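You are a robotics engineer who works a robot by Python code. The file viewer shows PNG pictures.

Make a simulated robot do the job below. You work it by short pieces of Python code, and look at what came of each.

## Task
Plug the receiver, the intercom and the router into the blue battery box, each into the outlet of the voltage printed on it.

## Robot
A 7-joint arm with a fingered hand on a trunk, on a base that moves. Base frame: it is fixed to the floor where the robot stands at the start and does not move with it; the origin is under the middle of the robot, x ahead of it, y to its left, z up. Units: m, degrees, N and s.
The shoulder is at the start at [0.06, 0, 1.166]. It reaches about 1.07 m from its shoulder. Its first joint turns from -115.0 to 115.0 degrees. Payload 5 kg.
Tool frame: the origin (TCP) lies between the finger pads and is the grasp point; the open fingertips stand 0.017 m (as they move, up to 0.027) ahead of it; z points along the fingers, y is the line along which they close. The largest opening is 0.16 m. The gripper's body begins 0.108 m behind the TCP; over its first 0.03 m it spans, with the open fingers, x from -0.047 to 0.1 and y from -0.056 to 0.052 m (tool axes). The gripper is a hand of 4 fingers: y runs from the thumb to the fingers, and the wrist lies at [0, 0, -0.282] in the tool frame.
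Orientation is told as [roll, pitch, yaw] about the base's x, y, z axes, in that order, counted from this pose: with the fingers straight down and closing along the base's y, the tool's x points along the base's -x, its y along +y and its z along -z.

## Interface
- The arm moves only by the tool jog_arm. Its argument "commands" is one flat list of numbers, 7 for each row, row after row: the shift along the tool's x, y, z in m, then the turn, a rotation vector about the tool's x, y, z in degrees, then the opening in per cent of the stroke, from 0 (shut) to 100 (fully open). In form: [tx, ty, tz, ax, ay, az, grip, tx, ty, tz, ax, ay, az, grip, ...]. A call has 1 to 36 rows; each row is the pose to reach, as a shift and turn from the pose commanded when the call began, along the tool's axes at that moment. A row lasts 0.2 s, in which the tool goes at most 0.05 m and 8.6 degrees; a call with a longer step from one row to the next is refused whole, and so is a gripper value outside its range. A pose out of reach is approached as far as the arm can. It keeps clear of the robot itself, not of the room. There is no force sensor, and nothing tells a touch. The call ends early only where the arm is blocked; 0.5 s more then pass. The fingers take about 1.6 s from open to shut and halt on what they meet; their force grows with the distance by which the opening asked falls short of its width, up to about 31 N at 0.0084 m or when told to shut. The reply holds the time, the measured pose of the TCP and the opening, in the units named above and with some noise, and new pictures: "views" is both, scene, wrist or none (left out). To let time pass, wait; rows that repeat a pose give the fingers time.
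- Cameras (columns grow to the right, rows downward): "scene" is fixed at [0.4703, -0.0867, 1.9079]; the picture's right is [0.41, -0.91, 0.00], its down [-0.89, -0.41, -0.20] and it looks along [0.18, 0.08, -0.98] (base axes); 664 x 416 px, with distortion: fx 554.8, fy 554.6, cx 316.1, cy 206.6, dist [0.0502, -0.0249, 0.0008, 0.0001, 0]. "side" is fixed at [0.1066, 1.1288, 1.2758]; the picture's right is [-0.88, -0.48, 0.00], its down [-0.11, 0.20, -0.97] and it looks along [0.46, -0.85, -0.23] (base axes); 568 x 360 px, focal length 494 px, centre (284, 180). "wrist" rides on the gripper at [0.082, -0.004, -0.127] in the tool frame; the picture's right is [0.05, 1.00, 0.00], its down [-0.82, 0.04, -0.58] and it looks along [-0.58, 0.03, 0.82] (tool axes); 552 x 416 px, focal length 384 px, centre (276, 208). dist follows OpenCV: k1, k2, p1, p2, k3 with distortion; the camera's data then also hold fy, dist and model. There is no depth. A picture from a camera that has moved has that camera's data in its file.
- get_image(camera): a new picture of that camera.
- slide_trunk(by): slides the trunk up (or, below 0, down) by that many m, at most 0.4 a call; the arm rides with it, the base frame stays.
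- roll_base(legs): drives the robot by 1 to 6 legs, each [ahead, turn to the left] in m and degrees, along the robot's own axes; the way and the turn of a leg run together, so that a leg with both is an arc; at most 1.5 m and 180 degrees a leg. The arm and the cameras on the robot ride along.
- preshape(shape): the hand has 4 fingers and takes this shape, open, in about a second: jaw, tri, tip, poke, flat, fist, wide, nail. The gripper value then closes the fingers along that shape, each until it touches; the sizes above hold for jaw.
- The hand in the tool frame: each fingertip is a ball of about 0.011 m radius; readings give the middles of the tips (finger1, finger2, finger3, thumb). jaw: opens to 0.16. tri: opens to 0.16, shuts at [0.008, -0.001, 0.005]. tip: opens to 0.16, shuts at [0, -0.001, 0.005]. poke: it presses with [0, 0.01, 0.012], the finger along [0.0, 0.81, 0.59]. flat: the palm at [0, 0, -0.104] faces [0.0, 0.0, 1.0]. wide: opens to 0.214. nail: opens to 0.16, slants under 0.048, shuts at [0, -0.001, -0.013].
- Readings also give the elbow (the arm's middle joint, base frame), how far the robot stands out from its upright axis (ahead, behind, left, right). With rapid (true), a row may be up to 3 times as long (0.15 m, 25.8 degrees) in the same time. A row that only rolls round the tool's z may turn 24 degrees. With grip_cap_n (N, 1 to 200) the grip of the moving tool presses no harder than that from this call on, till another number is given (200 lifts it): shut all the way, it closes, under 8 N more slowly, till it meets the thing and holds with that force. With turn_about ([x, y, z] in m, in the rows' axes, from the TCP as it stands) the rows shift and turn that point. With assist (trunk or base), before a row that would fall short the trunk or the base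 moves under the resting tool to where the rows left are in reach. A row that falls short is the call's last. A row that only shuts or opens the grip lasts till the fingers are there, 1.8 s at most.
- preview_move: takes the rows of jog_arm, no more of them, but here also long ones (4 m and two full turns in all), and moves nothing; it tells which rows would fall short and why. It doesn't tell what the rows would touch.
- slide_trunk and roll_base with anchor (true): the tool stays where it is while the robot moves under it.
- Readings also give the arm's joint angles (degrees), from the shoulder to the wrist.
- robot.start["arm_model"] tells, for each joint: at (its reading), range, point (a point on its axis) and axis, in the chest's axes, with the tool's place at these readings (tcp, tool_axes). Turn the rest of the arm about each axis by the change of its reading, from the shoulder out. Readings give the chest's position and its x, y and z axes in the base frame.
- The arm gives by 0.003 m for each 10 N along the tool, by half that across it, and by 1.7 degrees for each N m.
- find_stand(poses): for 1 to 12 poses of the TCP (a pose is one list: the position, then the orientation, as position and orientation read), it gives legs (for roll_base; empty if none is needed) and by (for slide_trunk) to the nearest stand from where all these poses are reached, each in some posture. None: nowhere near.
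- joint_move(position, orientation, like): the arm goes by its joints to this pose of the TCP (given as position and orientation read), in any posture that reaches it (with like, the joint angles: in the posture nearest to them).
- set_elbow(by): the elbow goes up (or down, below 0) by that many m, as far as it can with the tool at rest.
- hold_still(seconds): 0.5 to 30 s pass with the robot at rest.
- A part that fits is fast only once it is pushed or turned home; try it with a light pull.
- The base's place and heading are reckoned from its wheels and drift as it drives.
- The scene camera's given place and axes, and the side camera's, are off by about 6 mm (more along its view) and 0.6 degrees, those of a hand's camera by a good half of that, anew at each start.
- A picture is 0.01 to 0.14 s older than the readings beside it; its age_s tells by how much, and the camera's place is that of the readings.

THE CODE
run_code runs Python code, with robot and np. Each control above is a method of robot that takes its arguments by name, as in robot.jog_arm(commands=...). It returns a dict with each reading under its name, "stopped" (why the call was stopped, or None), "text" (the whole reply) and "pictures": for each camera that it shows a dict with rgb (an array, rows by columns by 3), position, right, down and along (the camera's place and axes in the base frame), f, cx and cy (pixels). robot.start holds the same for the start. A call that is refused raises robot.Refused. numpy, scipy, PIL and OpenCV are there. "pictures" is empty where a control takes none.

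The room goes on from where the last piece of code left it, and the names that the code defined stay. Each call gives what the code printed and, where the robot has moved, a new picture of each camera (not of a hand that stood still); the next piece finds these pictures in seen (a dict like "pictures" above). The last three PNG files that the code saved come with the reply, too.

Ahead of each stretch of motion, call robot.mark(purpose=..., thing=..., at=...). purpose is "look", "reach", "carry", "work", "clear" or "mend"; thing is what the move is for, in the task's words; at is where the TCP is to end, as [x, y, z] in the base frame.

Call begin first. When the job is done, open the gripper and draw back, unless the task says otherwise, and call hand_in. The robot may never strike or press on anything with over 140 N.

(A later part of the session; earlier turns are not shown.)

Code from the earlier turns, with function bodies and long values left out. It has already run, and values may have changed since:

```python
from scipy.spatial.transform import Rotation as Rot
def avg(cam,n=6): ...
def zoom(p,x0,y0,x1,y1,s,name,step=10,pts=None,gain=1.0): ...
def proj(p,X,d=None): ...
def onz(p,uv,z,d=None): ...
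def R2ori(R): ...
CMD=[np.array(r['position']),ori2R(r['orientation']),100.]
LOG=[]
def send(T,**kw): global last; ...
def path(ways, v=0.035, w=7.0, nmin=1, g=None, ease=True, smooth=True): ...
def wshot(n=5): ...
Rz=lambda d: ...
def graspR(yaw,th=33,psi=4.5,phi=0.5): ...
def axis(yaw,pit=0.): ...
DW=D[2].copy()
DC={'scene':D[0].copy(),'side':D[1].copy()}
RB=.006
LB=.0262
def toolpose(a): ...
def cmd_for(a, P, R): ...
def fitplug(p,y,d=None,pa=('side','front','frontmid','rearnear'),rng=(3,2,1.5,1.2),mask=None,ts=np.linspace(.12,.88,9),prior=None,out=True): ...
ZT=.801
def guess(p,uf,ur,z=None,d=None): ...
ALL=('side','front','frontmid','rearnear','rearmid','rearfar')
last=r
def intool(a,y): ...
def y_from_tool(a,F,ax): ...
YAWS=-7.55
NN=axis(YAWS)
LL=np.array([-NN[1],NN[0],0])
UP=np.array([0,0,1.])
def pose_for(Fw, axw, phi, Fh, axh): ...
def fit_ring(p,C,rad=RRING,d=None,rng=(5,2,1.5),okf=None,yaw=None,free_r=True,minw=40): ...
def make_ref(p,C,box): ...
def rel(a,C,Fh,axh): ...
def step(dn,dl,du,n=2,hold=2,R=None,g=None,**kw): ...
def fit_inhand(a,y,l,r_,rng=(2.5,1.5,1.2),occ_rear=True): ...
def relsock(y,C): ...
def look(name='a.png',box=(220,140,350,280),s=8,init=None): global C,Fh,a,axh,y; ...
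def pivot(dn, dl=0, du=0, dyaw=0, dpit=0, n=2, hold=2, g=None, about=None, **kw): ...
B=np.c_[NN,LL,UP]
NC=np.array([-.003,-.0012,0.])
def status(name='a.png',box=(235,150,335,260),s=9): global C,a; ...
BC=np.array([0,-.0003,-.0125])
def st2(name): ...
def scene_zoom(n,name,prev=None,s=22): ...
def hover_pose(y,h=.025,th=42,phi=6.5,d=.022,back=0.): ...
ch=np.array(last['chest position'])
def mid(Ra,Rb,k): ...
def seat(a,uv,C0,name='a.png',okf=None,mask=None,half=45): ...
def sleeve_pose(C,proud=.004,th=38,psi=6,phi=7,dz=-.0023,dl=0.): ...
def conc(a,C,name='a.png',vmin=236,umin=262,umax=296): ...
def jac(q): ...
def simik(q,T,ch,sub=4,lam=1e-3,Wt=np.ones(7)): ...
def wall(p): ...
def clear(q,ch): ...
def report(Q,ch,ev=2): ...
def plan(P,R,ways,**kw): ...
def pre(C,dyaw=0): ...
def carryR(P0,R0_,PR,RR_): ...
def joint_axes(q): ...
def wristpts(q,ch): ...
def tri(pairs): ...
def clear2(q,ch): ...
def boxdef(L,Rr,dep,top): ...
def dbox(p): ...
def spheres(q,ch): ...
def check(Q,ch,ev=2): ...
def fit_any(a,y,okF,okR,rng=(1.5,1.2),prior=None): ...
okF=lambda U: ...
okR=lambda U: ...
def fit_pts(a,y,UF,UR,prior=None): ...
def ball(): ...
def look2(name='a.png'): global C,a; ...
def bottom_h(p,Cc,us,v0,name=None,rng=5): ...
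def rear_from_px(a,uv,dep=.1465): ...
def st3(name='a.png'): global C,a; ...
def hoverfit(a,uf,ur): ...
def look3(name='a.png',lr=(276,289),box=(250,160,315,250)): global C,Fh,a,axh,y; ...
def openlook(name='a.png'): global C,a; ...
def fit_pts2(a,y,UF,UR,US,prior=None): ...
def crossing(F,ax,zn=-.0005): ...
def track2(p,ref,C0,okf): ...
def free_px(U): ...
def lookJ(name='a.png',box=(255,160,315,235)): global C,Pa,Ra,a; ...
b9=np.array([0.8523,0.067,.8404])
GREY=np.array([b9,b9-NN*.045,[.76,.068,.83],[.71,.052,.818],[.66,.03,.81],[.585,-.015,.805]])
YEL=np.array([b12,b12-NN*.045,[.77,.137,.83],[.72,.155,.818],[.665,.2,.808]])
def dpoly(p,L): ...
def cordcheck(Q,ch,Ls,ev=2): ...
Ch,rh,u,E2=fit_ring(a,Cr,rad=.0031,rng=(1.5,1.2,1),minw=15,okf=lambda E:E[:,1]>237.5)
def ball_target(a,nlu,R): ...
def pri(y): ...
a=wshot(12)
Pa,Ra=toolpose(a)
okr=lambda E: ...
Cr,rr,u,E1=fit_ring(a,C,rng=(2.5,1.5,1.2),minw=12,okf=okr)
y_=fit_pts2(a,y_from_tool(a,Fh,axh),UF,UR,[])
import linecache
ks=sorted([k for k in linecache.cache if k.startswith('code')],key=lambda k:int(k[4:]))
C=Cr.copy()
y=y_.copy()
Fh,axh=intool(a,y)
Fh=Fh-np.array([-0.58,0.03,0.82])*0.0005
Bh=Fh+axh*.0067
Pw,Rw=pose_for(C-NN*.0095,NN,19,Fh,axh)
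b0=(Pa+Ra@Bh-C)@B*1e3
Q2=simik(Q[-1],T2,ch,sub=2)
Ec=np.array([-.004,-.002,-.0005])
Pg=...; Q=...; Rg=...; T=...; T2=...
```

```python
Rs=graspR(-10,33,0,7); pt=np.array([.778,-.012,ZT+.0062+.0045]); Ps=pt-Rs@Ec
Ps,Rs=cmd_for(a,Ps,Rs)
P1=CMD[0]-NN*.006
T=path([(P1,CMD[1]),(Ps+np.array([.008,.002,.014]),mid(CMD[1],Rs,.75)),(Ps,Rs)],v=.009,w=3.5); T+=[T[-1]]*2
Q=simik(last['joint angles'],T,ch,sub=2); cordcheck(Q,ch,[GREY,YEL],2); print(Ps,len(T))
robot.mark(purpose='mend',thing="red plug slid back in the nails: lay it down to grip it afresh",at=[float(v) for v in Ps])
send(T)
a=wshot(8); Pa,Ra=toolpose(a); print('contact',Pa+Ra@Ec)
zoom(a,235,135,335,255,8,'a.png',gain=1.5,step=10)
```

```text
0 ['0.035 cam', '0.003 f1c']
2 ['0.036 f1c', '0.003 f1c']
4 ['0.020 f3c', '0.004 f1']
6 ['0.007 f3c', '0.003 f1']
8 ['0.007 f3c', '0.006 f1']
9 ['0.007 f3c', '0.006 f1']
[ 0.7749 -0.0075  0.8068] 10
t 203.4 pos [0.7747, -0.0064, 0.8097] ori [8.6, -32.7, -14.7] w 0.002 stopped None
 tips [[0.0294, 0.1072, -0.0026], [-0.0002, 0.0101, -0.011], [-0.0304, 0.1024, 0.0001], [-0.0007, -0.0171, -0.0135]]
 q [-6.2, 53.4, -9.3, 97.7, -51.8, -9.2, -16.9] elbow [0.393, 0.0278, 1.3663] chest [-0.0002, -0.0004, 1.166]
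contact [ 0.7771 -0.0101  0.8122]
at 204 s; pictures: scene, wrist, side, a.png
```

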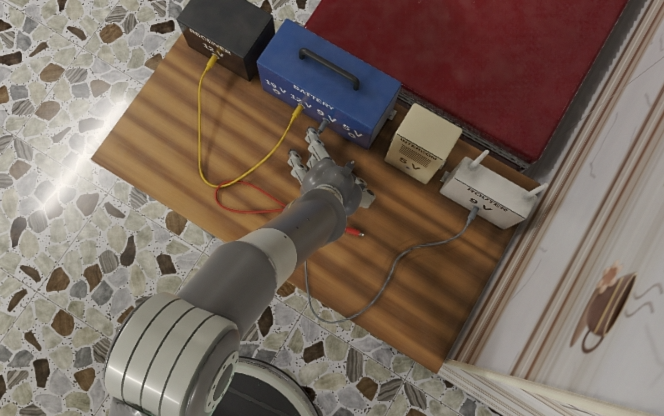

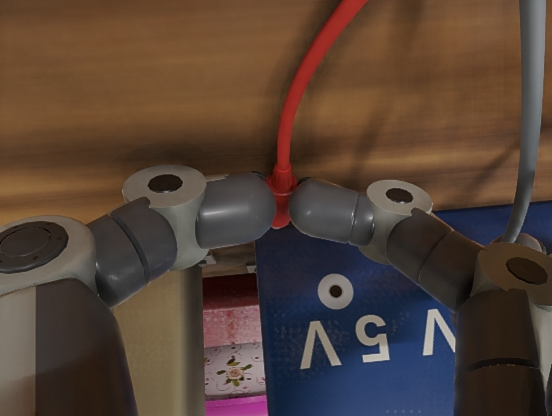

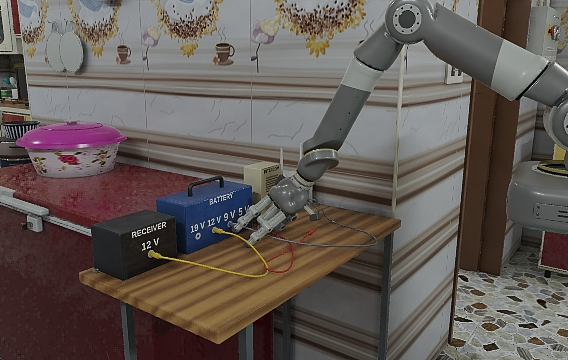

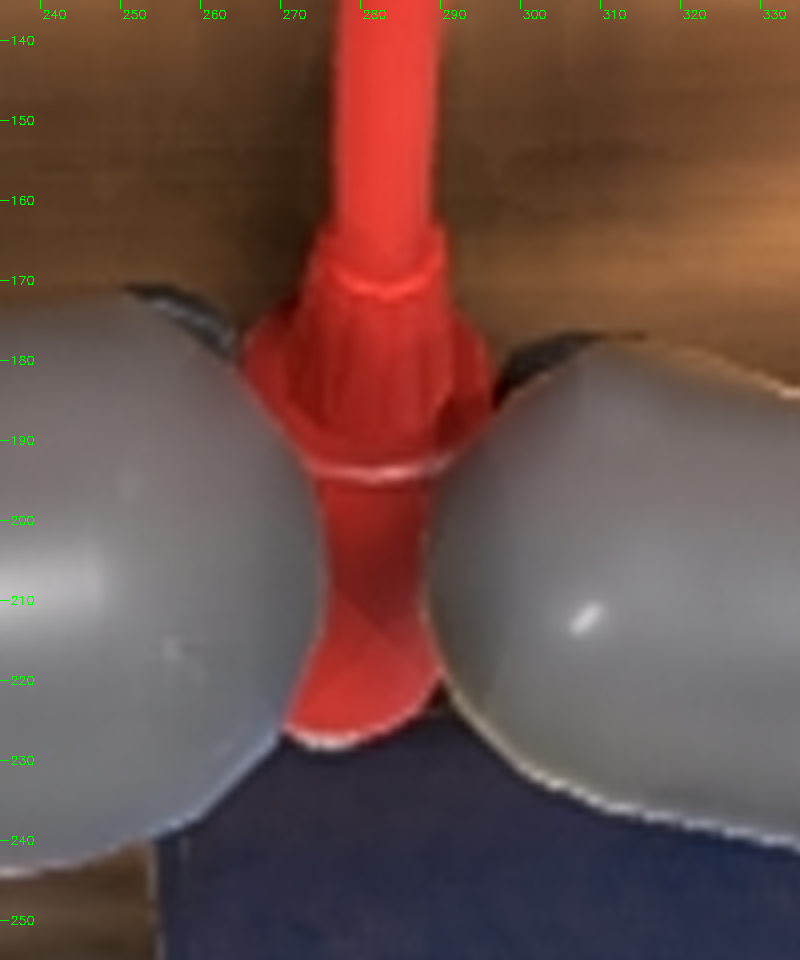

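```python
P1=CMD[0]-UP*.0025; R1=CMD[1].copy()
Rg=graspR(-11,42,0,6.5); pt=Pa+Ra@Ec-axis(-11)*.005; pt[2]=ZT+.0062+.002
Pg,Rg=cmd_for(a,pt-Rg@Ec,Rg)
T=[(P1,R1,0),(P1,R1,13)]+[(P1+(Pg-P1)*k,mid(R1,Rg,k),13) for k in(.15,.45,.78,1,1,1)]
check(simik(last['joint angles'],T,ch,sub=2),ch,3)
send(T,grip_cap_n=5)
a=wshot(8); Pa,Ra=toolpose(a); print('contact',Pa+Ra@Ec)
zoom(a,235,145,335,265,8,'a.png',gain=1.6,step=10)
```

```text
0 [ -7.  54. -10.  98. -51. -10. -17.] box 0.028 f3c bat wall 0.275 wr2 table -0.008 f1c
3 [-17.  56. -22. 101. -35. -19. -19.] box 0.031 f3c bat wall 0.278 thumb table -0.011 f1c
6 [-25.  60. -30. 104. -20. -28. -22.] box 0.034 f3c bat wall 0.279 thumb table -0.014 f1c
7 [-25.  60. -30. 104. -20. -28. -22.] box 0.034 f3c bat wall 0.279 thumb table -0.014 f1c
t 205.9 pos [0.7714, -0.0069, 0.8056] ori [8.2, -41.7, -16.7] w 0.0215 stopped None
 tips [[0.0307, 0.1247, -0.0148], [-0.0007, 0.0209, -0.0119], [-0.0301, 0.1253, -0.0147], [-0.0003, -0.0228, -0.0146]]
 q [-25.7, 59.6, -30.6, 103.9, -20.0, -27.5, -21.7] elbow [0.3822, 0.1352, 1.333] chest [-0.0001, -0.0003, 1.166]
contact [ 0.7743 -0.0112  0.8087]
at 206 s; pictures: scene, wrist, side, a.png
```

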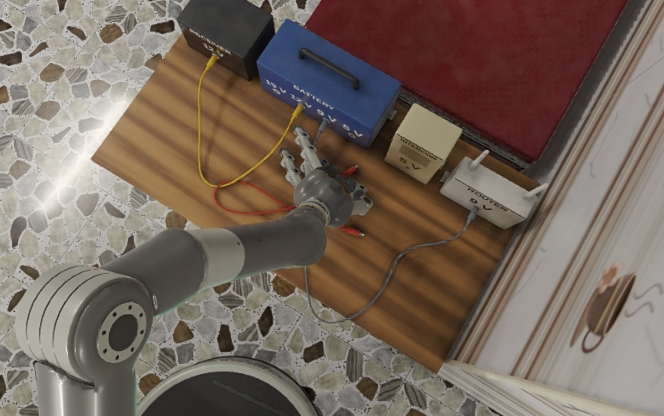

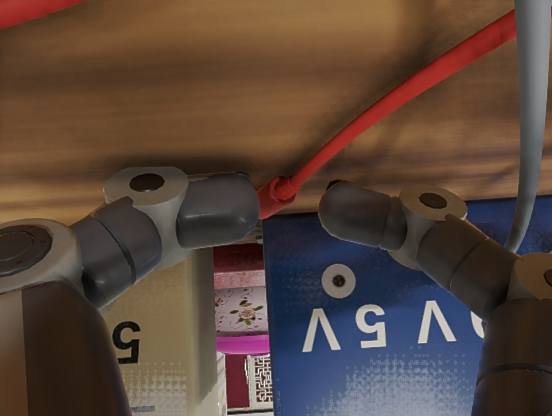

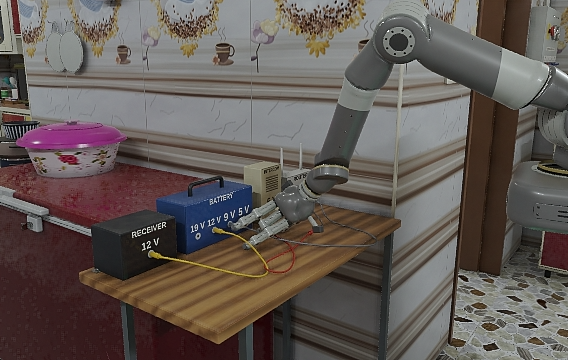

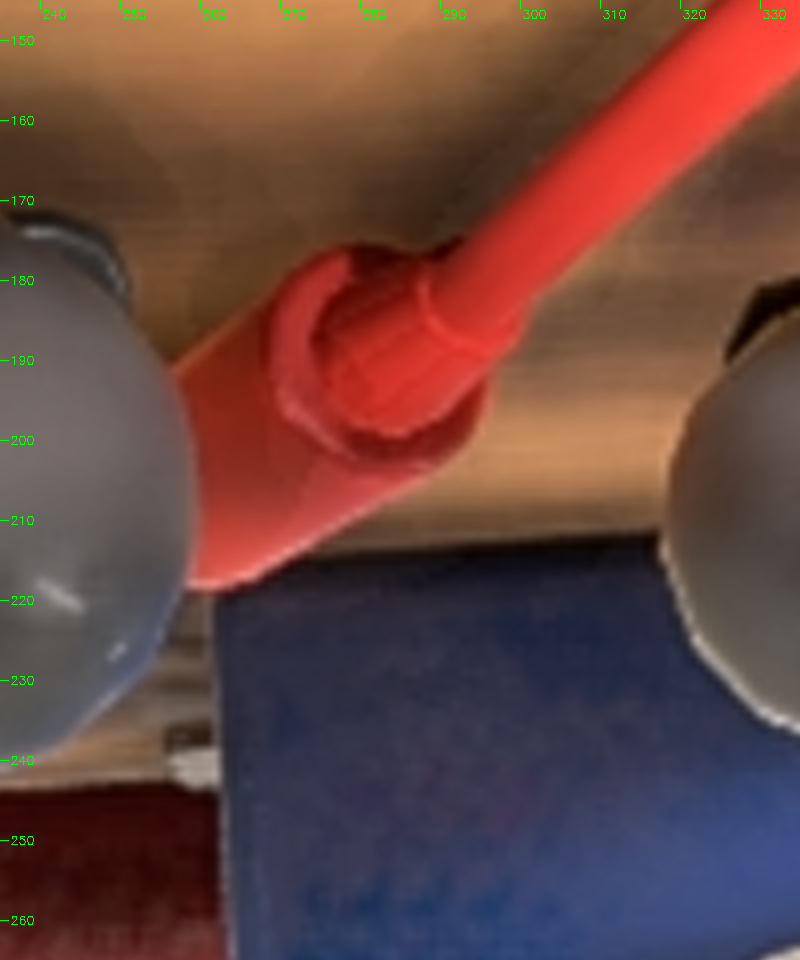

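```python
y=guess(a,(260.5,206),(282,190)); print(y)
y,E=fitplug(a,y,pa=ALL,rng=(2.5,1.5,1.2),mask=lambda e:e[0]>260.5 and not(e[0]>290 and e[1]<190),prior=lambda y:[(min(y[2],y[2]-LB*np.sin(np.radians(y[4])))-ZT-RB)/.0007])
print(y); F3,ax3=intool(a,y); crossing(F3,ax3)
zoom(a,245,160,315,235,12,'a.png',gain=1.6,step=10,pts=E)
s,_=avg('scene',10); zoom(s,325,145,385,205,14,'c.png',gain=1.4,step=5,pts=proj(s,np.array([y[:3],y[:3]-axis(*y[3:])*LB])-[.001,.003,0],DC['scene']))
for ps in (0,5,10):
    R=graspR(y[3],42,ps,6.5); pt=y[:3]-axis(y[3])*.023; pt[2]=ZT+.0062-.002
    Pg,Rg=cmd_for(a,pt-R@NC,R); T=path([(Pg,Rg)],v=.006,w=5); Q=simik(last['joint angles'],T,ch,sub=2); print(ps,(Pg-CMD[0])*1e3); check(Q[-1:],ch); cordcheck(Q,ch,[GREY,YEL],2)
```

```text
[  0.793   -0.0224   0.807  -29.4294   0.    ]
plug [  0.7995  -0.0237   0.8055 -31.2529   0.6324] rms px 0.41 sd [0.0012 0.0003 0.0003 0.5599 0.2803]
[  0.7995  -0.0237   0.8055 -31.2529   0.6324]
front in tool [-0.0226 -0.0097  0.0195] tilt 39.1 skew 20.0
contact d 33.7 mm, x_c 2.0, y 1.8; rear in tool [-3.5 -0.8  3.9]
0 [ 6.5276 -0.9903 -2.5579]
0 [-36.  65. -37.  98.  -7.  -9. -18.] box -0.008 f3c bat wall 0.296 thumb table -0.016 f1c
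0 ['0.006 f3c', '0.011 f1']
2 ['0.001 f3c', '0.015 f1']
4 ['-0.006 f3c', '0.021 f1']
5 ['-0.007 f3c', '0.022 f1']
5 [ 6.343  -1.1094 -2.5804]
0 [-34.  64. -36. 100.  -8. -15. -19.] box 0.001 f3c bat wall 0.291 thumb table -0.016 f1c
0 ['0.006 f3c', '0.011 f3']
2 ['0.001 f3c', '0.015 f3']
4 ['-0.003 f3c', '0.019 f1']
10 [ 6.1695 -1.2441 -2.6038]
0 [-32.  63. -34. 102. -10. -21. -20.] box 0.010 f3c bat wall 0.287 thumb table -0.017 f1c
0 ['0.006 f3c', '0.011 f3']
2 ['0.002 f3c', '0.015 f3']
3 ['0.001 f3c', '0.016 f3']
at 206 s; pictures: a.png, c.png
```

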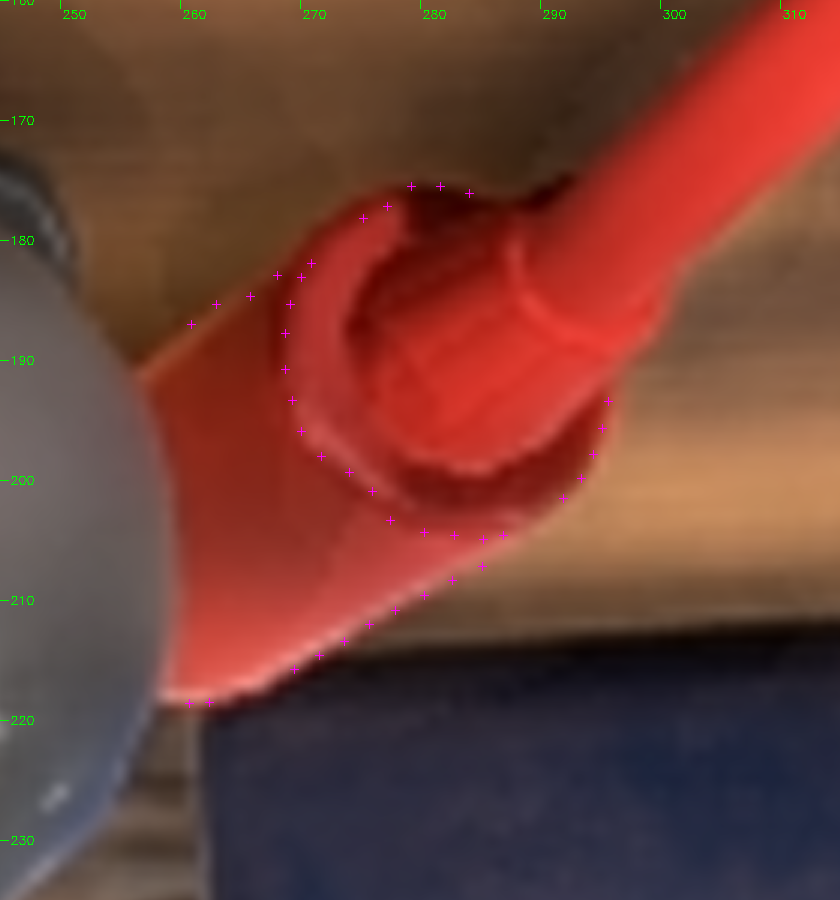

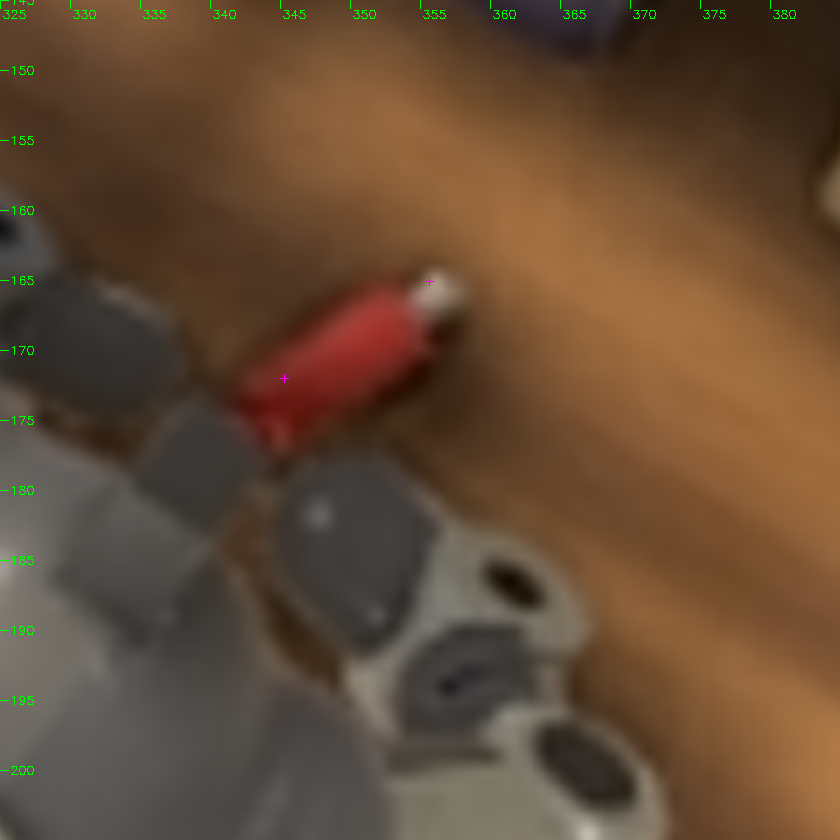

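```python
G=np.asarray(a['rgb'],float); red=G[...,0]-1.6*G[...,1]
for u in (260,263,266,270,274,278,282,286): 
    col=red[170:225,u]; i=np.where(col>12)[0]; print(u,i.min()+170,i.max()+170,[int(v) for v in col[i.min()-2:i.min()+3]],[int(v) for v in col[i.max()-2:i.max()+3]])
ys=guess(s,(353.7,167.4),(343.1,174.3),d=DC['scene']); print(ys)
dC=C-onz(s,(351.2,134.7),C[2],DC['scene']); print('scene offset',dC)
ys[:3]+=dC
UF=[(259.5,218.3),(262,218.5)]; UR=[(278,175.4),(281,175.3),(273,178),(295.7,194),(294.5,198.5),(291.5,202),(283,204.3),(278,203.2),(272,198.5),(267.8,189)]
US=[(259,189.7),(263,186.6),(267,183.5),(269,215.8),(275,212),(281,208.5),(286,205.6)]
y1=fit_pts2(a,y,UF,UR,US,lambda y:[(y[2]-ZT-RB)/.001]); print(y1); F3,ax3=intool(a,y1); crossing(F3,ax3)
y2=fit_pts2(a,y,UF,UR,US,lambda y:[(y[2]-ZT-RB)/.001,((y[:3]-ys[:3])@axis(-11))/.0005]); print(y2); F3,ax3=intool(a,y2); crossing(F3,ax3)
```

```text
260 187 217 [2, 5, 14, 17, 23] [32, 34, 28, 2, 6]
263 186 219 [4, 11, 15, 26, 36] [34, 15, 17, 2, -9]
266 184 218 [4, 10, 19, 28, 34] [31, 8, 18, 5, -8]
270 180 216 [0, 6, 18, 36, 47] [23, 8, 16, 7, -4]
274 177 212 [0, 6, 23, 44, 54] [45, 38, 19, 7, 5]
278 176 211 [2, 9, 31, 41, 46] [35, 14, 13, 3, -9]
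282 176 208 [1, 4, 23, 29, 32] [48, 35, 14, 3, -1]
286 177 205 [5, 10, 28, 36, 44] [45, 48, 32, 11, -1]
[  0.7918  -0.0251   0.807  -32.0897   0.    ]
scene offset [0.0023 0.0021 0.    ]
[ 0.1  0.3  1.   0.5 -0.1 -0.6  0.6  0.7 -0.4  0.  -0.3  1.4 -0.1 -1.  -1.8 -0.7 -0.9 -0.3  0.3 -1.3]
[  0.7978  -0.0233   0.8057 -30.4684   0.45  ]
front in tool [-0.0214 -0.0096  0.0182] tilt 39.4 skew 19.2
contact d 31.1 mm, x_c 1.3, y 0.7; rear in tool [-2.3 -1.   2.5]
[-0.1  0.  -0.2 -0.7 -1.  -1.9 -0.4 -0.2 -1.  -0.5 -0.7  0.8 -1.1 -1.9 -2.7 -1.  -1.4 -0.9 -0.5 -0.8  2.5]
[  0.7954  -0.0228   0.8062 -30.2266   0.1379]
front in tool [-0.0199 -0.0096  0.0161] tilt 39.8 skew 19.0
contact d 27.4 mm, x_c 0.0, y -0.6; rear in tool [-0.9 -1.   0.2]
at 206 s; pictures: none, as the robot has not moved
```

```python
y=y2.copy(); y[3]=-30.7
R=graspR(y[3],42,9,6.5); pt=y[:3]-axis(y[3])*.0225; pt[2]=y[2]-.0012
Pg,Rg=cmd_for(a,pt-R@np.array([-.004,-.001,-.0005]),R); print((Pg-CMD[0])*1e3,Pg)
T=[(CMD[0]+(Pg-CMD[0])*k,mid(CMD[1],Rg,min(1,k*1.15)),13) for k in(.25,.6,.9,1,1,1)]
robot.mark(purpose='mend',thing="grip the red plug afresh at its rear end",at=[float(v) for v in Pg])
send(T)
a=wshot(8); Pa,Ra=toolpose(a); print('contact',Pa+Ra@Ec); F3,ax3=intool(a,y); crossing(F3,ax3)
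zoom(a,245,160,335,245,10,'a.png',gain=1.6,step=5,pts=proj(a,np.array([y[:3],y[:3]-axis(*y[3:])*LB]),DW))
```

```text
[ 1.9724 -0.6927 -3.8172] [ 0.7725 -0.0072  0.7996]
t 207.4 pos [0.7738, -0.0087, 0.8065] ori [8.7, -43.0, -27.6] w 0.0219 stopped None
 tips [[0.0307, 0.1247, -0.0148], [-0.0007, 0.0209, -0.0119], [-0.0301, 0.1253, -0.0147], [-0.0003, -0.0228, -0.0146]]
 q [-32.6, 62.6, -35.1, 102.3, -9.4, -20.2, -20.5] elbow [0.3697, 0.1721, 1.3157] chest [-0.0007, -0.0002, 1.1676]
contact [ 0.7753 -0.0132  0.8095]
front in tool [-0.018  -0.0039  0.0169] tilt 42.2 skew 9.0
contact d 26.3 mm, x_c 1.2, y 0.2; rear in tool [ 1.2  0.2 -0.5]
at 207 s; pictures: scene, wrist, side, a.png
```

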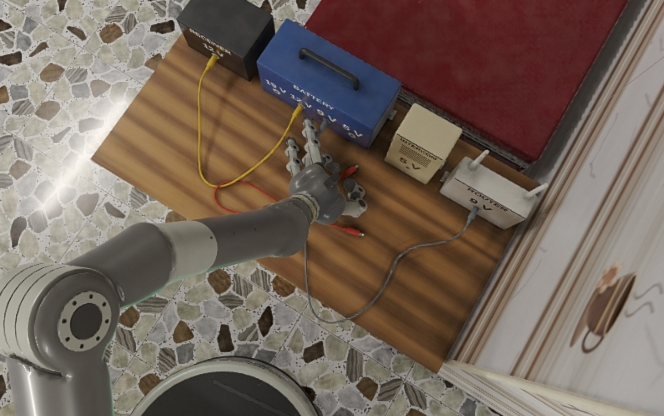

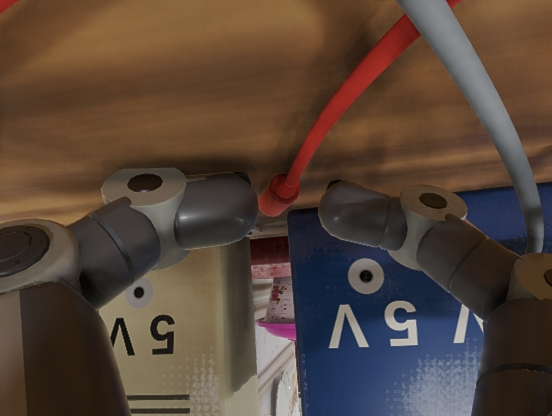

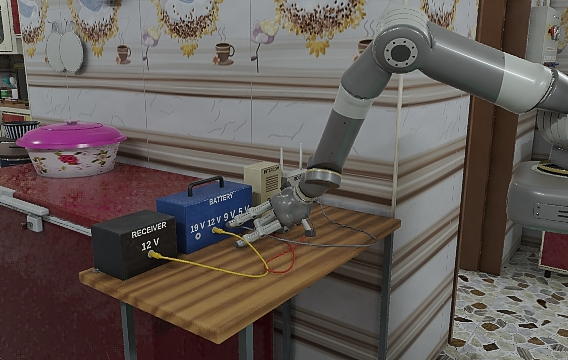

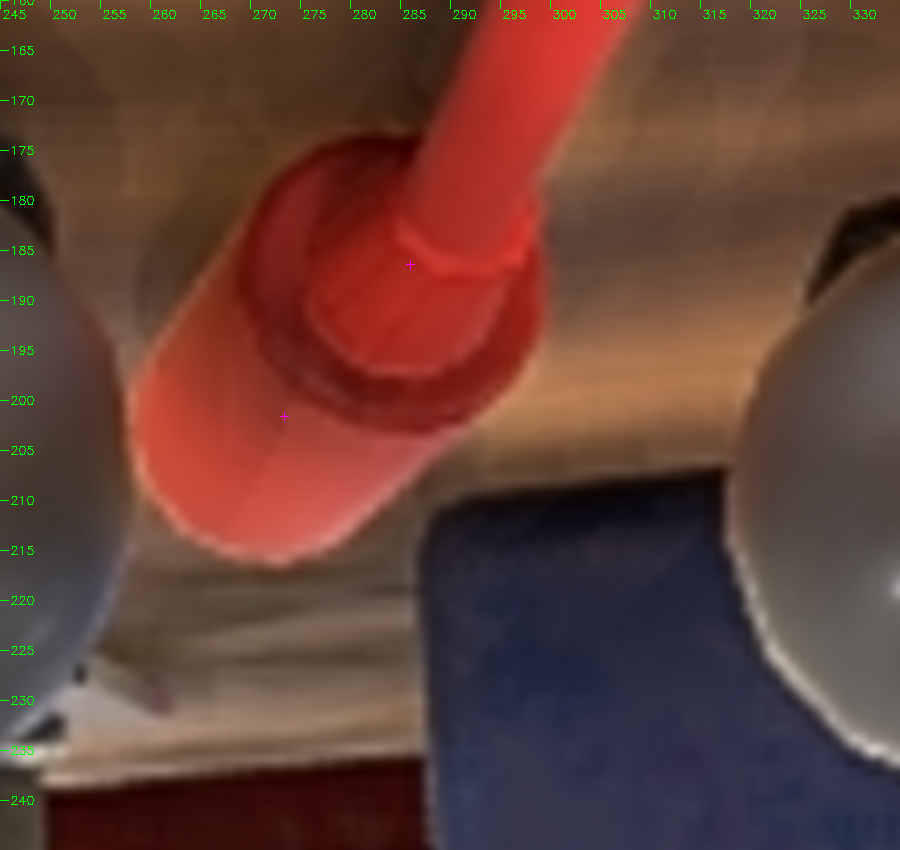

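```python
UF=[(258,201),(259,207),(262,212),(267,215.5),(272,216.5),(277,215.3)]
UR=[(283,173.2),(278,174.3),(273,177.5),(269.5,183.5),(269,189),(271,195),(276,200.7),(283,203.6),(289,203.6),(295,199.5),(298.5,194.5),(299.7,188)]
US=[(262,192),(266,186.5),(283,210),(287,206.3)]
y1=fit_pts2(a,y,UF,UR,US); print(y1); F3,ax3=intool(a,y1); crossing(F3,ax3)
y2=fit_pts2(a,y,UF,UR,US,lambda y0:[((y0[:3]-y[:3])@axis(-22))/.0005]); print(y2); F4,ax4=intool(a,y2); crossing(F4,ax4)
GP=np.array([b9,b9-NN*.027])
for th,ps,ph in ((33,9,5),(35,9,5),(33,11,5)):
    R=graspR(y2[3],th,ps,ph); pt=y2[:3]-axis(y2[3])*.0228; Pw=pt-R@np.array([-.004,-.001,-.0005])
    for tp in ((-.0301,.1253,-.0147),(-.03,.114,-.007),(-.03,.107,-.002)):
        f=Pw+R@np.array(tp); print(th,ps,'finger3 face %.1f grey plug %.1f'%(-((f-b9)@NN+.011)*1e3,(dpoly(f,GP)-.017)*1e3),((f-b9)@B*1e3).round(0))
```

```text
[-0.2 -1.2 -0.5  0.5  1.3  1.2  0.1 -0.3 -0.   0.   0.  -0.4 -0.1  0.4  1.5 -0.7 -0.2  0.9  0.6  0.3 -1.4 -1.9]
[  0.7936  -0.0233   0.8071 -31.5131  -0.247 ]
front in tool [-0.0177 -0.0049  0.0152] tilt 42.5 skew 9.9
contact d 23.7 mm, x_c -0.5, y -0.9; rear in tool [ 1.4 -0.5 -2.2]
[-0.1 -1.1 -0.5  0.5  1.3  1.3  0.6  0.1  0.3  0.3  0.2 -0.3  0.   0.6  1.8 -0.4  0.3  1.4  0.9  0.6 -1.2 -1.7 -0.9]
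[  0.7945  -0.0237   0.8069 -31.61    -0.1289]
front in tool [-0.0182 -0.005   0.016 ] tilt 42.3 skew 9.9
contact d 24.9 mm, x_c -0.1, y -0.7; rear in tool [ 0.8 -0.4 -1.4]
33 9 finger3 face 9.8 grey plug 10.8 [-21.  28.   4.]
33 9 finger3 face 8.6 grey plug -0.4 [-20.  16.  -4.]
33 9 finger3 face 7.6 grey plug -4.6 [-19.   9.  -9.]
35 9 finger3 face 10.7 grey plug 11.1 [-22.  28.   4.]
35 9 finger3 face 9.3 grey plug -0.4 [-20.  16.  -3.]
35 9 finger3 face 8.1 grey plug -5.0 [-19.   9.  -8.]
33 11 finger3 face 14.0 grey plug 12.3 [-25.  29.   4.]
33 11 finger3 face 12.3 grey plug 1.1 [-23.  18.  -4.]
33 11 finger3 face 11.1 grey plug -3.4 [-22.  11.  -9.]
at 207 s; pictures: none, as the robot has not moved
```

```python
y=(y1+y2)/2
R=graspR(y[3],33,10,5.5); pt=y[:3]-axis(y[3])*.0228
Pw=pt-R@np.array([-.004,-.0012,-.0005]); Pg=Pw+np.array([.0003,.001,-.0035]); print(Pw,Pg,CMD[0],Pa)
T=[(CMD[0]+(Pg-CMD[0])*k+UP*u_*1e-3,mid(CMD[1],R,k),13) for k,u_ in((.2,2.5),(.55,2.5),(.88,1.2),(1,0),(1,0),(1,0))]
check(simik(last['joint angles'],T,ch,sub=2),ch,3)
send(T)
a=wshot(8); Pa,Ra=toolpose(a); print('contact',Pa+Ra@Ec,'lag',CMD[0]-Pa,R2ori(R)); F3,ax3=intool(a,y); crossing(F3,ax3)
zoom(a,245,160,335,245,10,'a.png',gain=1.6,step=5,pts=proj(a,np.array([y[:3],y[:3]-axis(*y[3:])*LB]),DW))
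```

```text
[ 0.7723 -0.0091  0.8045] [ 0.7726 -0.0081  0.801 ] [ 0.7725 -0.0072  0.7996] [ 0.7738 -0.0101  0.8066]
0 [-30.  61. -32. 102. -13. -18. -21.] box 0.012 f3c bat wall 0.287 thumb table -0.015 f1c
3 [-18.  56. -20.  98. -28.  -5. -24.] box 0.010 f3c bat wall 0.285 thumb table -0.015 f1c
5 [-18.  56. -20.  98. -28.  -5. -24.] box 0.010 f3c bat wall 0.285 thumb table -0.015 f1c
t 208.7 pos [0.7731, -0.0076, 0.8033] ori [6.6, -34.0, -25.2] w 0.0218 stopped None
 tips [[0.0307, 0.1247, -0.0148], [-0.0007, 0.0209, -0.0119], [-0.0301, 0.1253, -0.0147], [-0.0003, -0.0228, -0.0146]]
 q [-18.4, 56.1, -19.9, 97.6, -27.4, -5.3, -24.4] elbow [0.3912, 0.0959, 1.3503] chest [-0.0006, -0.0, 1.1676]
contact [ 0.774  -0.0131  0.8071] lag [ 0.0006  0.0018 -0.0037] [  6.5211 -33.7858 -25.1534]
front in tool [-0.0227 -0.0043  0.012 ] tilt 33.4 skew 9.9
contact d 23.1 mm, x_c -3.7, y -0.3; rear in tool [-1.1  0.2 -2.2]
at 209 s; pictures: scene, wrist, side, a.png
```

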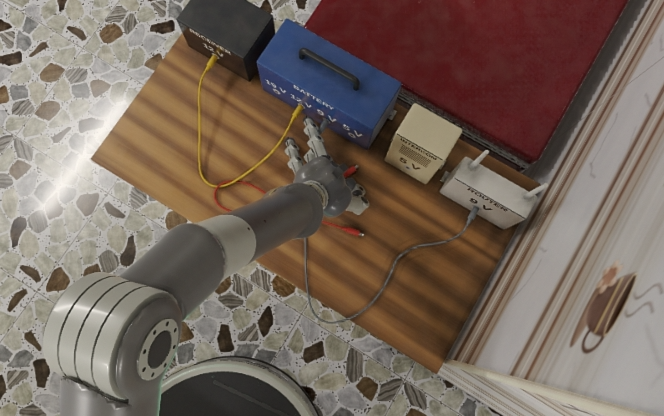

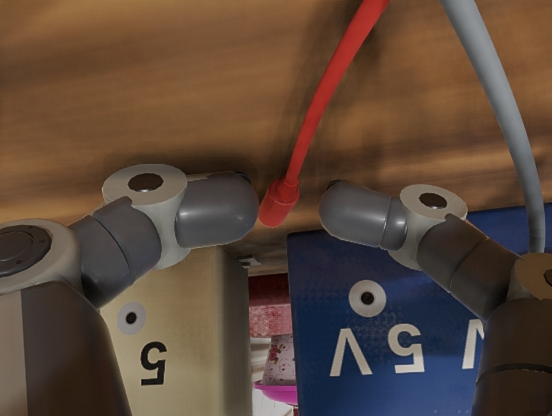

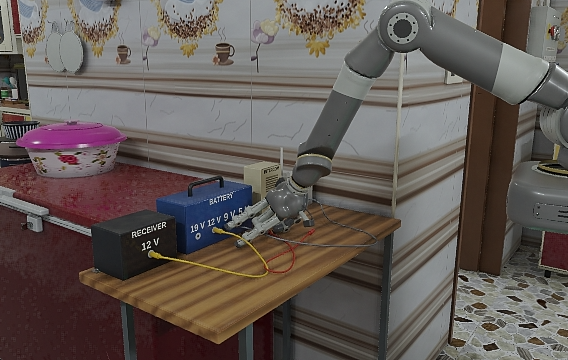

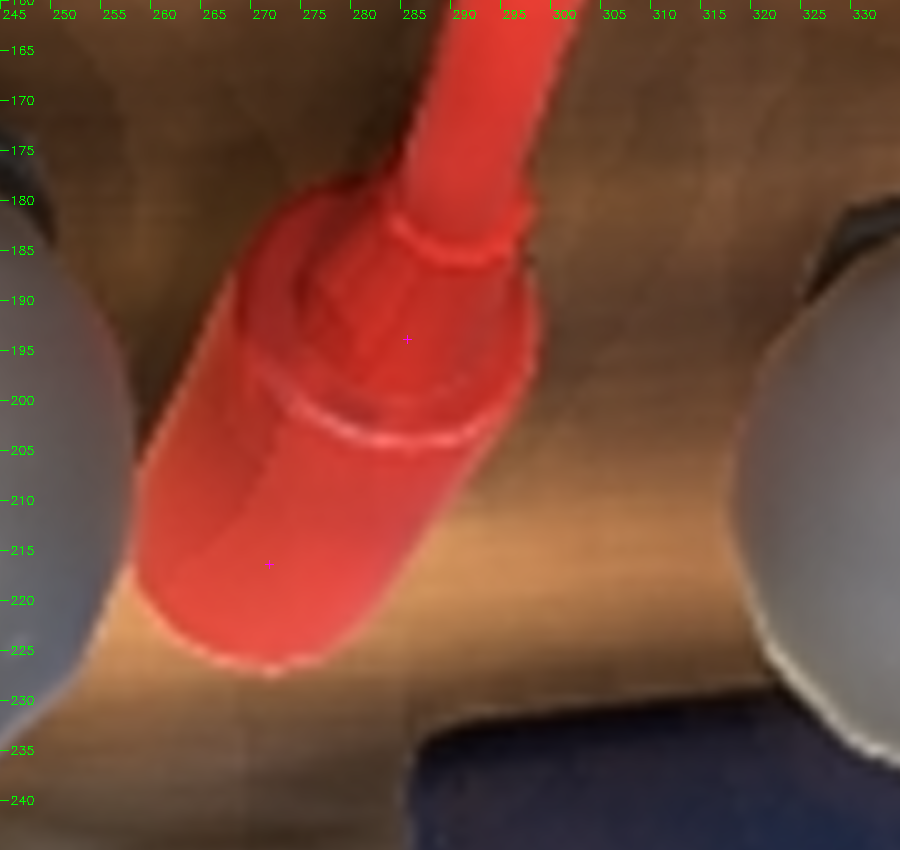

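```python
a=wshot(12); Pa,Ra=toolpose(a)
UF=[(258.3,218),(261,222.5),(266,226),(272,227.4),(277,225.8),(281,222.3)]
UR=[(281,177.5),(276,179),(271.5,183),(268.7,190),(270,196),(274,201.3),(280,204.5),(286,205.5),(292,203.8),(297,198.5),(299,192)]
US=[(261,201.5),(265,193.3),(287,214),(292,206.7)]
y1=fit_pts2(a,y,UF,UR,US); print(y1); F3,ax3=intool(a,y1); crossing(F3,ax3)
y2=fit_pts2(a,y,UF,UR,US,lambda y0:[((y0[:3]-y[:3])@axis(-22))/.0005]); print(y2); F4,ax4=intool(a,y2); crossing(F4,ax4)
print(proj(a,np.array([y2[:3]-axis(*y2[3:])*LB]),DW))
```

```text
[-1.  -0.6 -0.2  1.2  0.4  0.1 -0.4 -1.  -1.7  0.2  0.3  0.2 -0.6 -0.2 -0.4 -1.   1.3  2.   1.7  0.1 -0.1]
[  0.7948  -0.0245   0.8057 -31.7485   0.3587]
front in tool [-0.0228 -0.005   0.0136] tilt 32.8 skew 10.0
contact d 26.5 mm, x_c -0.9, y -0.4; rear in tool [-1.1 -0.5 -0.3]
[-1.  -0.6 -0.2  1.2  0.4  0.  -0.8 -1.3 -1.9  0.   0.2  0.1 -0.8 -0.3 -0.6 -1.3  0.9  1.7  1.5 -0.1 -0.3  0.7]
[  0.7941  -0.0243   0.8059 -31.7005   0.2263]
front in tool [-0.0224 -0.0051  0.0131] tilt 33.0 skew 10.0
contact d 25.3 mm, x_c -1.4, y -0.6; rear in tool [-0.7 -0.5 -1. ]
[[283.8551 191.213 ]]
at 209 s; pictures: none, as the robot has not moved
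```

```python
R1=CMD[1].copy(); P1=CMD[0]+axis(-31.7)*.0013-UP*.0015+axis(68)*.0003
send([(P1,R1,13),(P1,R1,13),(P1,R1,0)],grip_cap_n=5)
Pv=P1+R1@Ec; T=[]
for h,l,k in ((.005,.001,0),(.012,.004,1.5),(.019,.008,4),(.024,.011,6),(.024,.011,6),(.024,.011,6)):
    R=Rz(k)@R1@Rot.from_rotvec([0,0,0]).as_matrix(); R=Rot.from_rotvec(axis(-25)*np.radians(k*1.1)).as_matrix()@R
    T.append((Pv+UP*h+LL*l-R@Ec,R,0))
Q=simik(last['joint angles'],T,ch,sub=2); check(Q,ch,2); cordcheck(Q,ch,[GREY,YEL],1)
robot.mark(purpose='carry',thing='red plug to the battery box 5 V outlet',at=[float(v) for v in C-NN*.045])
send(T)
a=wshot(10); Pa,Ra=toolpose(a)
zoom(a,250,160,315,245,11,'a.png',gain=1.6,step=5)
```

```text
t 210.6 pos [0.7744, -0.0087, 0.8021] ori [7.0, -34.0, -25.6] w 0.0046 stopped None
 tips [[0.0301, 0.1222, -0.0121], [-0.0001, 0.0105, -0.0118], [-0.0293, 0.116, -0.0077], [0.0005, -0.0174, -0.0153]]
 q [-17.7, 56.2, -19.3, 97.3, -27.5, -5.5, -24.4] elbow [0.3903, 0.0899, 1.348] chest [-0.0006, -0.0002, 1.1676]
0 [-18.  56. -19.  97. -28.  -5. -25.] box 0.008 f3c bat wall 0.286 thumb table -0.011 f1c
2 [-12.  53. -14. 100. -31. -10. -26.] box 0.016 f3c bat wall 0.285 wr2 table 0.011 f1c
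4 [ -9.  52. -11. 101. -32. -13. -26.] box 0.020 f3c bat wall 0.274 wr2 table 0.020 f1c
5 [ -9.  52. -11. 101. -32. -13. -26.] box 0.020 f3c bat wall 0.274 wr2 table 0.020 f1c
0 ['0.001 f3c', '0.011 f1']
1 ['0.004 f3c', '0.001 f1']
2 ['0.013 f3c', '-0.006 f1']
3 ['0.021 f3c', '-0.001 f1']
4 ['0.021 f3c', '-0.001 f1']
5 ['0.021 f3c', '-0.001 f1']
t 212.2 pos [0.7765, 0.0012, 0.8257] ori [14.2, -34.3, -23.4] w 0.0033 stopped None
 tips [[0.0299, 0.1077, -0.0027], [0.0004, 0.0101, -0.011], [-0.0301, 0.1083, -0.0017], [-0.0002, -0.0182, -0.0144]]
 q [-8.7, 51.9, -11.2, 100.5, -32.6, -12.6, -25.6] elbow [0.3826, 0.0424, 1.3759] chest [0.0001, 0.0007, 1.1666]
at 212 s; pictures: scene, wrist, side, a.png
```

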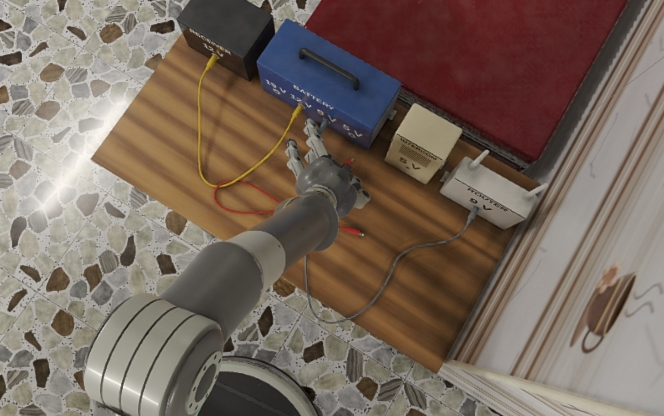

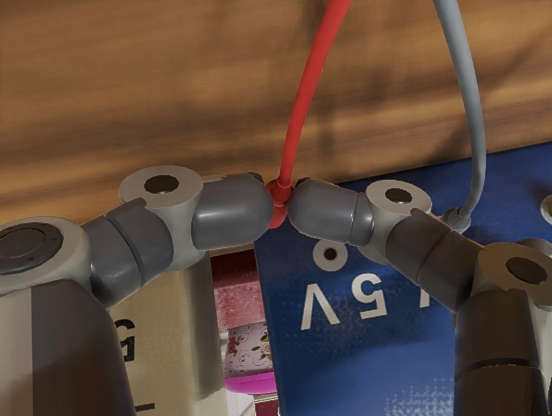

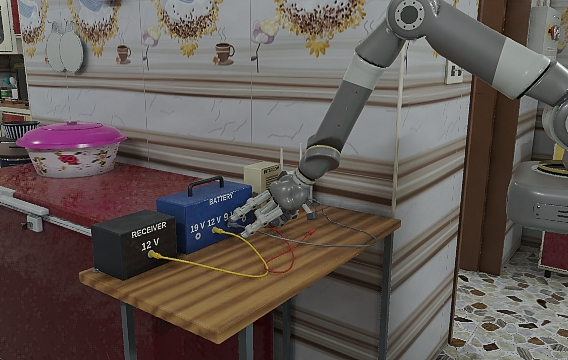

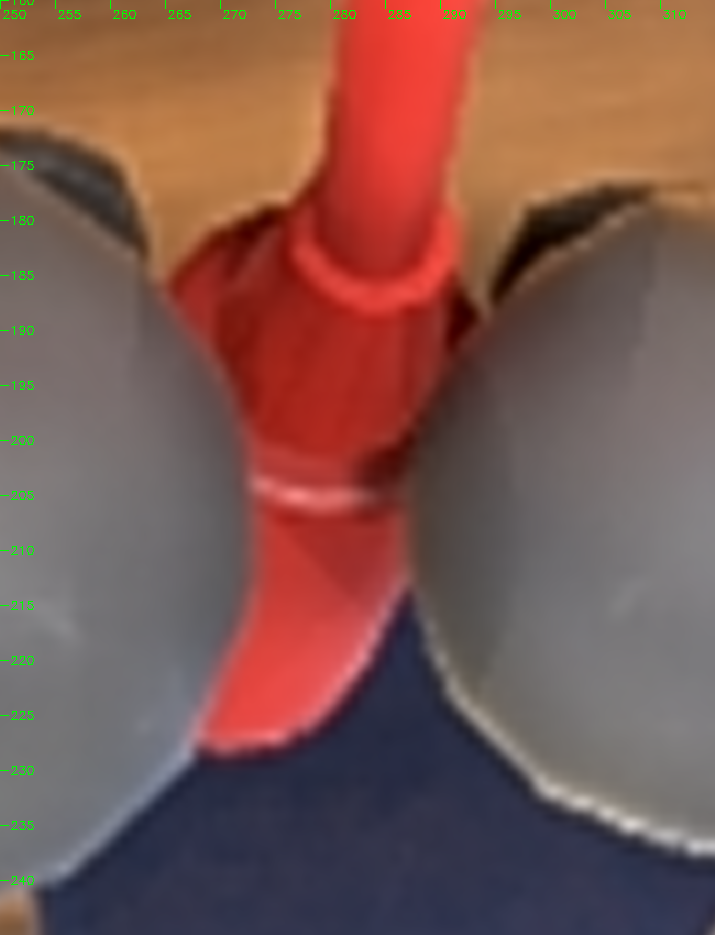

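```python
UF=[(268.5,228.3),(271,228.5),(275,227.8),(279,225.5),(282,222)]
UR=[(265.3,186),(268,182.3),(272,179.6),(276,178.4),(274,205.6),(279,206.7),(284,206.3),(292,187),(293.2,189.3)]
US=[(285,217),(286.8,214)]
y0=y_from_tool(a,F4,ax4)
y=fit_pts2(a,y0,UF,UR,US); F3,ax3=intool(a,y); crossing(F3,ax3)
def prz(z,s=.0003):
    def f(y):
        F=Ra.T@(y[:3]-Pa); ax=Ra.T@axis(*y[3:]); return [((F-ax*LB)[2]-z)/s]
    return f
y=fit_pts2(a,y0,UF,UR,US,prz(-.0024)); F3,ax3=intool(a,y); crossing(F3,ax3); Fh,axh=F3.copy(),ax3.copy()
Cr,rr,u,E1=fit_ring(a,Ch,rng=(3,1.5,1.2),minw=15,okf=free_px); print('ring',(Cr-Ch)@B*1e3,rr,u,len(E1))
C=Cr.copy(); relsock(y,C)
for ph in (17,20):
  for fr in (.020,.0075):
    Pw,Rw=pose_for(C-NN*fr,NN,ph,Fh,axh)
    print(ph,R2ori(Rw),'finger3',((Pw+Rw@a['tips'][2]-C)@B*1e3).round(1),'finger1',((Pw+Rw@a['tips'][0]-C)@B*1e3).round(1))
    T=path([(Pw-NN*.012,mid(CMD[1],Rw,.9)),(Pw,Rw)],v=.008,w=4); Q=simik(last['joint angles'],T,ch,sub=2); check(Q,ch,3); cordcheck(Q,ch,[GREY,YEL],3)
```

```text
[ 0.4  0.3 -0.2 -0.9 -0.9 -0.7 -0.2  0.4  1.  -0.3 -0.1  0.3 -1.1 -0.6  0.6  1.9]
front in tool [-0.0235 -0.0049  0.0136] tilt 32.9 skew 5.6
contact d 26.0 mm, x_c -1.8, y -2.3; rear in tool [-1.6 -2.3 -0.6]
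[ 0.1  0.  -0.3 -0.8 -0.7 -1.2 -0.8 -0.2  0.4 -1.1 -0.9 -0.5 -1.8 -1.3  0.5  1.7  0.9]
front in tool [-0.0225 -0.005   0.0122] tilt 33.2 skew 5.7
contact d 23.2 mm, x_c -3.1, y -2.7; rear in tool [-0.6 -2.4 -2.1]
ring [ 0.     -0.1939  0.4666] 0.009150497044651611 [329.7365 253.6366] 31
plug front [-42.  -25.2 -13.7] pin ball [-35.7 -26.8 -13.6] rear [-67.5 -19.  -14. ] yaw,pitch -13.7 0.7
17 [ 20.3612 -33.2593 -13.1327] finger3 [-32.4 103.1  48. ] finger1 [-82.8 107.1  15.7]
0 [ -6.  51.  -9. 101. -35. -13. -26.] box 0.023 f3c bat wall 0.270 wr2 table 0.024 thumb2
3 [ 15.  52.  14.  98. -61.  -8. -25.] box 0.032 f3c bat wall 0.200 elb table 0.032 thumb2
5 [ 22.  55.  23.  95. -70.  -2. -25.] box 0.022 f3c bat wall 0.168 elb table 0.032 thumb2
0 ['0.027 f3c', '0.002 f1c']
3 ['0.049 f1c', '0.013 f1c']
5 ['0.046 f1c', '0.012 f1c']
17 [ 20.3612 -33.2593 -13.1327] finger3 [-19.9 103.1  48. ] finger1 [-70.3 107.1  15.7]
0 [ -7.  51.  -9. 100. -35. -13. -26.] box 0.021 f3c bat wall 0.271 wr2 table 0.023 thumb2
3 [ 11.  52.  10.  97. -55.  -8. -26.] box 0.021 f3c bat wall 0.216 elb table 0.032 thumb2
6 [ 26.  58.  29.  92. -70.   3. -31.] box 0.010 f3c bat wall 0.149 elb table 0.032 thumb2
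0 ['0.026 f3c', '0.003 f1c']
3 ['0.045 f1c', '0.008 f1c']
6 ['0.042 f1c', '0.010 f1c']
20 [ 23.9186 -32.9167 -15.0753] finger3 [-32.4 100.4  53.3] finger1 [-82.8 106.1  21.3]
0 [ -6.  51.  -9. 101. -35. -13. -26.] box 0.023 f3c bat wall 0.269 wr2 table 0.023 thumb2
3 [ 12.  52.  10.  99. -56. -12. -23.] box 0.031 f3c bat wall 0.213 elb table 0.030 thumb2
6 [ 26.  57.  27.  95. -78.  -3. -19.] box 0.022 f3c bat wall 0.152 elb table 0.029 thumb2
0 ['0.027 f3c', '0.003 f1c']
3 ['0.049 f1c', '0.015 f1c']
6 ['0.047 f1c', '0.018 f1c']
20 [ 23.9186 -32.9167 -15.0753] finger3 [-19.9 100.4  53.3] finger1 [-70.3 106.1  21.3]
0 [ -6.  51.  -9. 101. -35. -13. -26.] box 0.021 f3c bat wall 0.269 wr2 table 0.023 thumb2
3 [ 13.  53.  12.  97. -57.  -9. -24.] box 0.021 f3c bat wall 0.205 elb table 0.030 thumb2
6 [ 31.  61.  36.  92. -77.   5. -30.] box 0.010 f3c bat wall 0.127 elb table 0.029 thumb2
0 ['0.026 f3c', '0.003 f1c']
3 ['0.046 f1c', '0.012 f1c']
6 ['0.043 f1c', '0.015 f1c']
at 212 s; pictures: none, as the robot has not moved
```

```python
for pit,ph in ((3,20),(5,20),(5,22),(7,20)):
    Pw,Rw=pose_for(C-NN*.022-UP*.004,axis(YAWS,pit),ph,Fh,axh); Pw2,Rw2=pose_for(C-NN*.008,axis(YAWS,pit),ph,Fh,axh)
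    T=path([(Pw-NN*.008,mid(CMD[1],Rw,.8)),(Pw,Rw),(Pw2,Rw2)],v=.008,w=4)
    R2=graspR(YAWS,56,5.7,ph); P2=C-NN*.0325+UP*.005-R2@BC
    T2=plan(Pw2,Rw2,[(P2-NN*.008,R2),(P2,R2)],v=.005,w=4)
    Q=simik(last['joint angles'],T+T2,ch,sub=2); print(pit,ph,R2ori(Rw),len(T)); print(Q[[2,4,len(T)-1,len(T)+2,-1]].round(0)); check(Q[-1:],ch); cordcheck(Q[-1:],ch,[GREY,YEL])
```

```text
3 20 [ 24.4034 -35.89   -15.3493] 8
[[  1.  51.  -2. 100. -42. -17. -25.]
 [ 10.  53.   6.  98. -55. -19. -21.]
 [ 13.  55.  10.  94. -64. -17. -16.]
 [  3.  55.  -2. 100. -28. -34. -34.]
 [ -1.  59.  -6. 101.  -7. -49. -41.]]
0 [ -1.  59.  -6. 101.  -7. -49. -41.] box 0.008 f3c bat wall 0.230 wr2 table 0.011 cam
0 ['0.003 cam', '0.003 f1c']
5 20 [ 24.7471 -37.871  -15.5556] 8
[[ -1.  52.  -5. 101. -39. -20. -25.]
 [  5.  53.   0.  99. -48. -24. -23.]
 [  8.  55.   3.  95. -55. -23. -19.]
 [  1.  55.  -5. 100. -26. -37. -33.]
 [ -3.  59.  -7. 101.  -7. -49. -40.]]
0 [ -3.  59.  -7. 101.  -7. -49. -40.] box 0.008 f3c bat wall 0.231 wr2 table 0.011 cam
0 ['0.003 cam', '0.003 f1c']
5 22 [ 27.2371 -37.5702 -16.9048] 8
[[ -0.  52.  -4. 101. -40. -20. -25.]
 [  7.  53.   2.  99. -49. -25. -22.]
 [ 10.  55.   4.  95. -56. -24. -17.]
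 [  3.  56.  -3. 100. -27. -37. -32.]
 [  0.  59.  -5. 101.  -8. -50. -39.]]
0 [  0.  59.  -5. 101.  -8. -50. -39.] box 0.008 f3c bat wall 0.225 wr2 table 0.010 cam
0 ['0.002 cam', '0.006 f1c']
7 20 [ 25.1098 -39.8509 -15.7832] 8
[[ -3.  52.  -7. 102. -36. -22. -26.]
 [  2.  54.  -4. 100. -42. -28. -24.]
 [  4.  55.  -2.  96. -48. -28. -21.]
 [ -2.  56.  -8. 101. -20. -41. -34.]
 [ -4.  59.  -9. 101.  -7. -50. -38.]]
0 [ -4.  59.  -9. 101.  -7. -50. -38.] box 0.008 f3c bat wall 0.232 wr2 table 0.011 cam
0 ['0.003 cam', '0.003 f1c']
at 212 s; pictures: none, as the robot has not moved
```

```python
axw=axis(YAWS,3)
Pw,Rw=pose_for(C-NN*.0135-UP*.0005,axw,20,Fh,axh); Pc,Rc=cmd_for(a,Pw,Rw); print(Pc-Pw)
T=path([(Pc-NN*.016,mid(CMD[1],Rc,.85)),(Pc,Rc)],v=.008,w=3.5); T+=[T[-1]]*2
Q=simik(last['joint angles'],T,ch,sub=2); check(Q,ch,3); cordcheck(Q,ch,[GREY,YEL],3)
send(T,grip_cap_n=7)
a=wshot(12); Pa,Ra=toolpose(a)
okr=lambda E:free_px(E)&(E[:,1]>222)
Cr,rr,u,E1=fit_ring(a,C,rng=(3,1.5,1.2),minw=12,okf=okr); print('ring',(Cr-Ch)@B*1e3,rr,u,len(E1)); rel(a,Cr,Fh,axh)
zoom(a,245,165,305,250,12,'a.png',gain=1.9,step=5,pts=E1)
```

```text
[-0.0013  0.0027 -0.0016]
0 [ -7.  51. -10. 101. -34. -14. -26.] box 0.023 f3c bat wall 0.270 wr2 table 0.022 thumb2
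3 [  5.  52.   2. 100. -48. -18. -24.] box 0.032 f3c bat wall 0.238 elb table 0.026 thumb2
6 [ 12.  54.   9.  95. -61. -18. -18.] box 0.020 f3c bat wall 0.204 elb table 0.024 thumb2
8 [ 12.  54.   9.  95. -61. -18. -18.] box 0.020 f3c bat wall 0.204 elb table 0.024 thumb2
0 ['0.027 f3c', '0.002 f1c']
3 ['0.047 cam', '0.010 f1c']
6 ['0.046 f1c', '0.012 f1c']
8 ['0.046 f1c', '0.012 f1c']
t 214.1 pos [0.8061, 0.0162, 0.8388] ori [24.9, -36.0, -15.6] w 0.0024 stopped None
 tips [[0.0312, 0.1108, -0.0028], [0.0004, 0.0101, -0.011], [-0.0293, 0.1091, -0.0029], [-0.0002, -0.0182, -0.0144]]
 q [11.1, 54.1, 7.1, 95.2, -61.4, -19.1, -16.2] elbow [0.3908, -0.0624, 1.3621] chest [0.0002, -0.0002, 1.167]
ring [ 0.     -0.5059 -0.8957] 0.00939642560852401 [265.9068 223.2673] 10
front [-14.5  -0.1   0.6] pin ball [-7.98 -0.05  0.97] yaw,pitch [0.  3.1] finger3 [-31. 101.  54.]
at 214 s; pictures: scene, wrist, side, a.png
```

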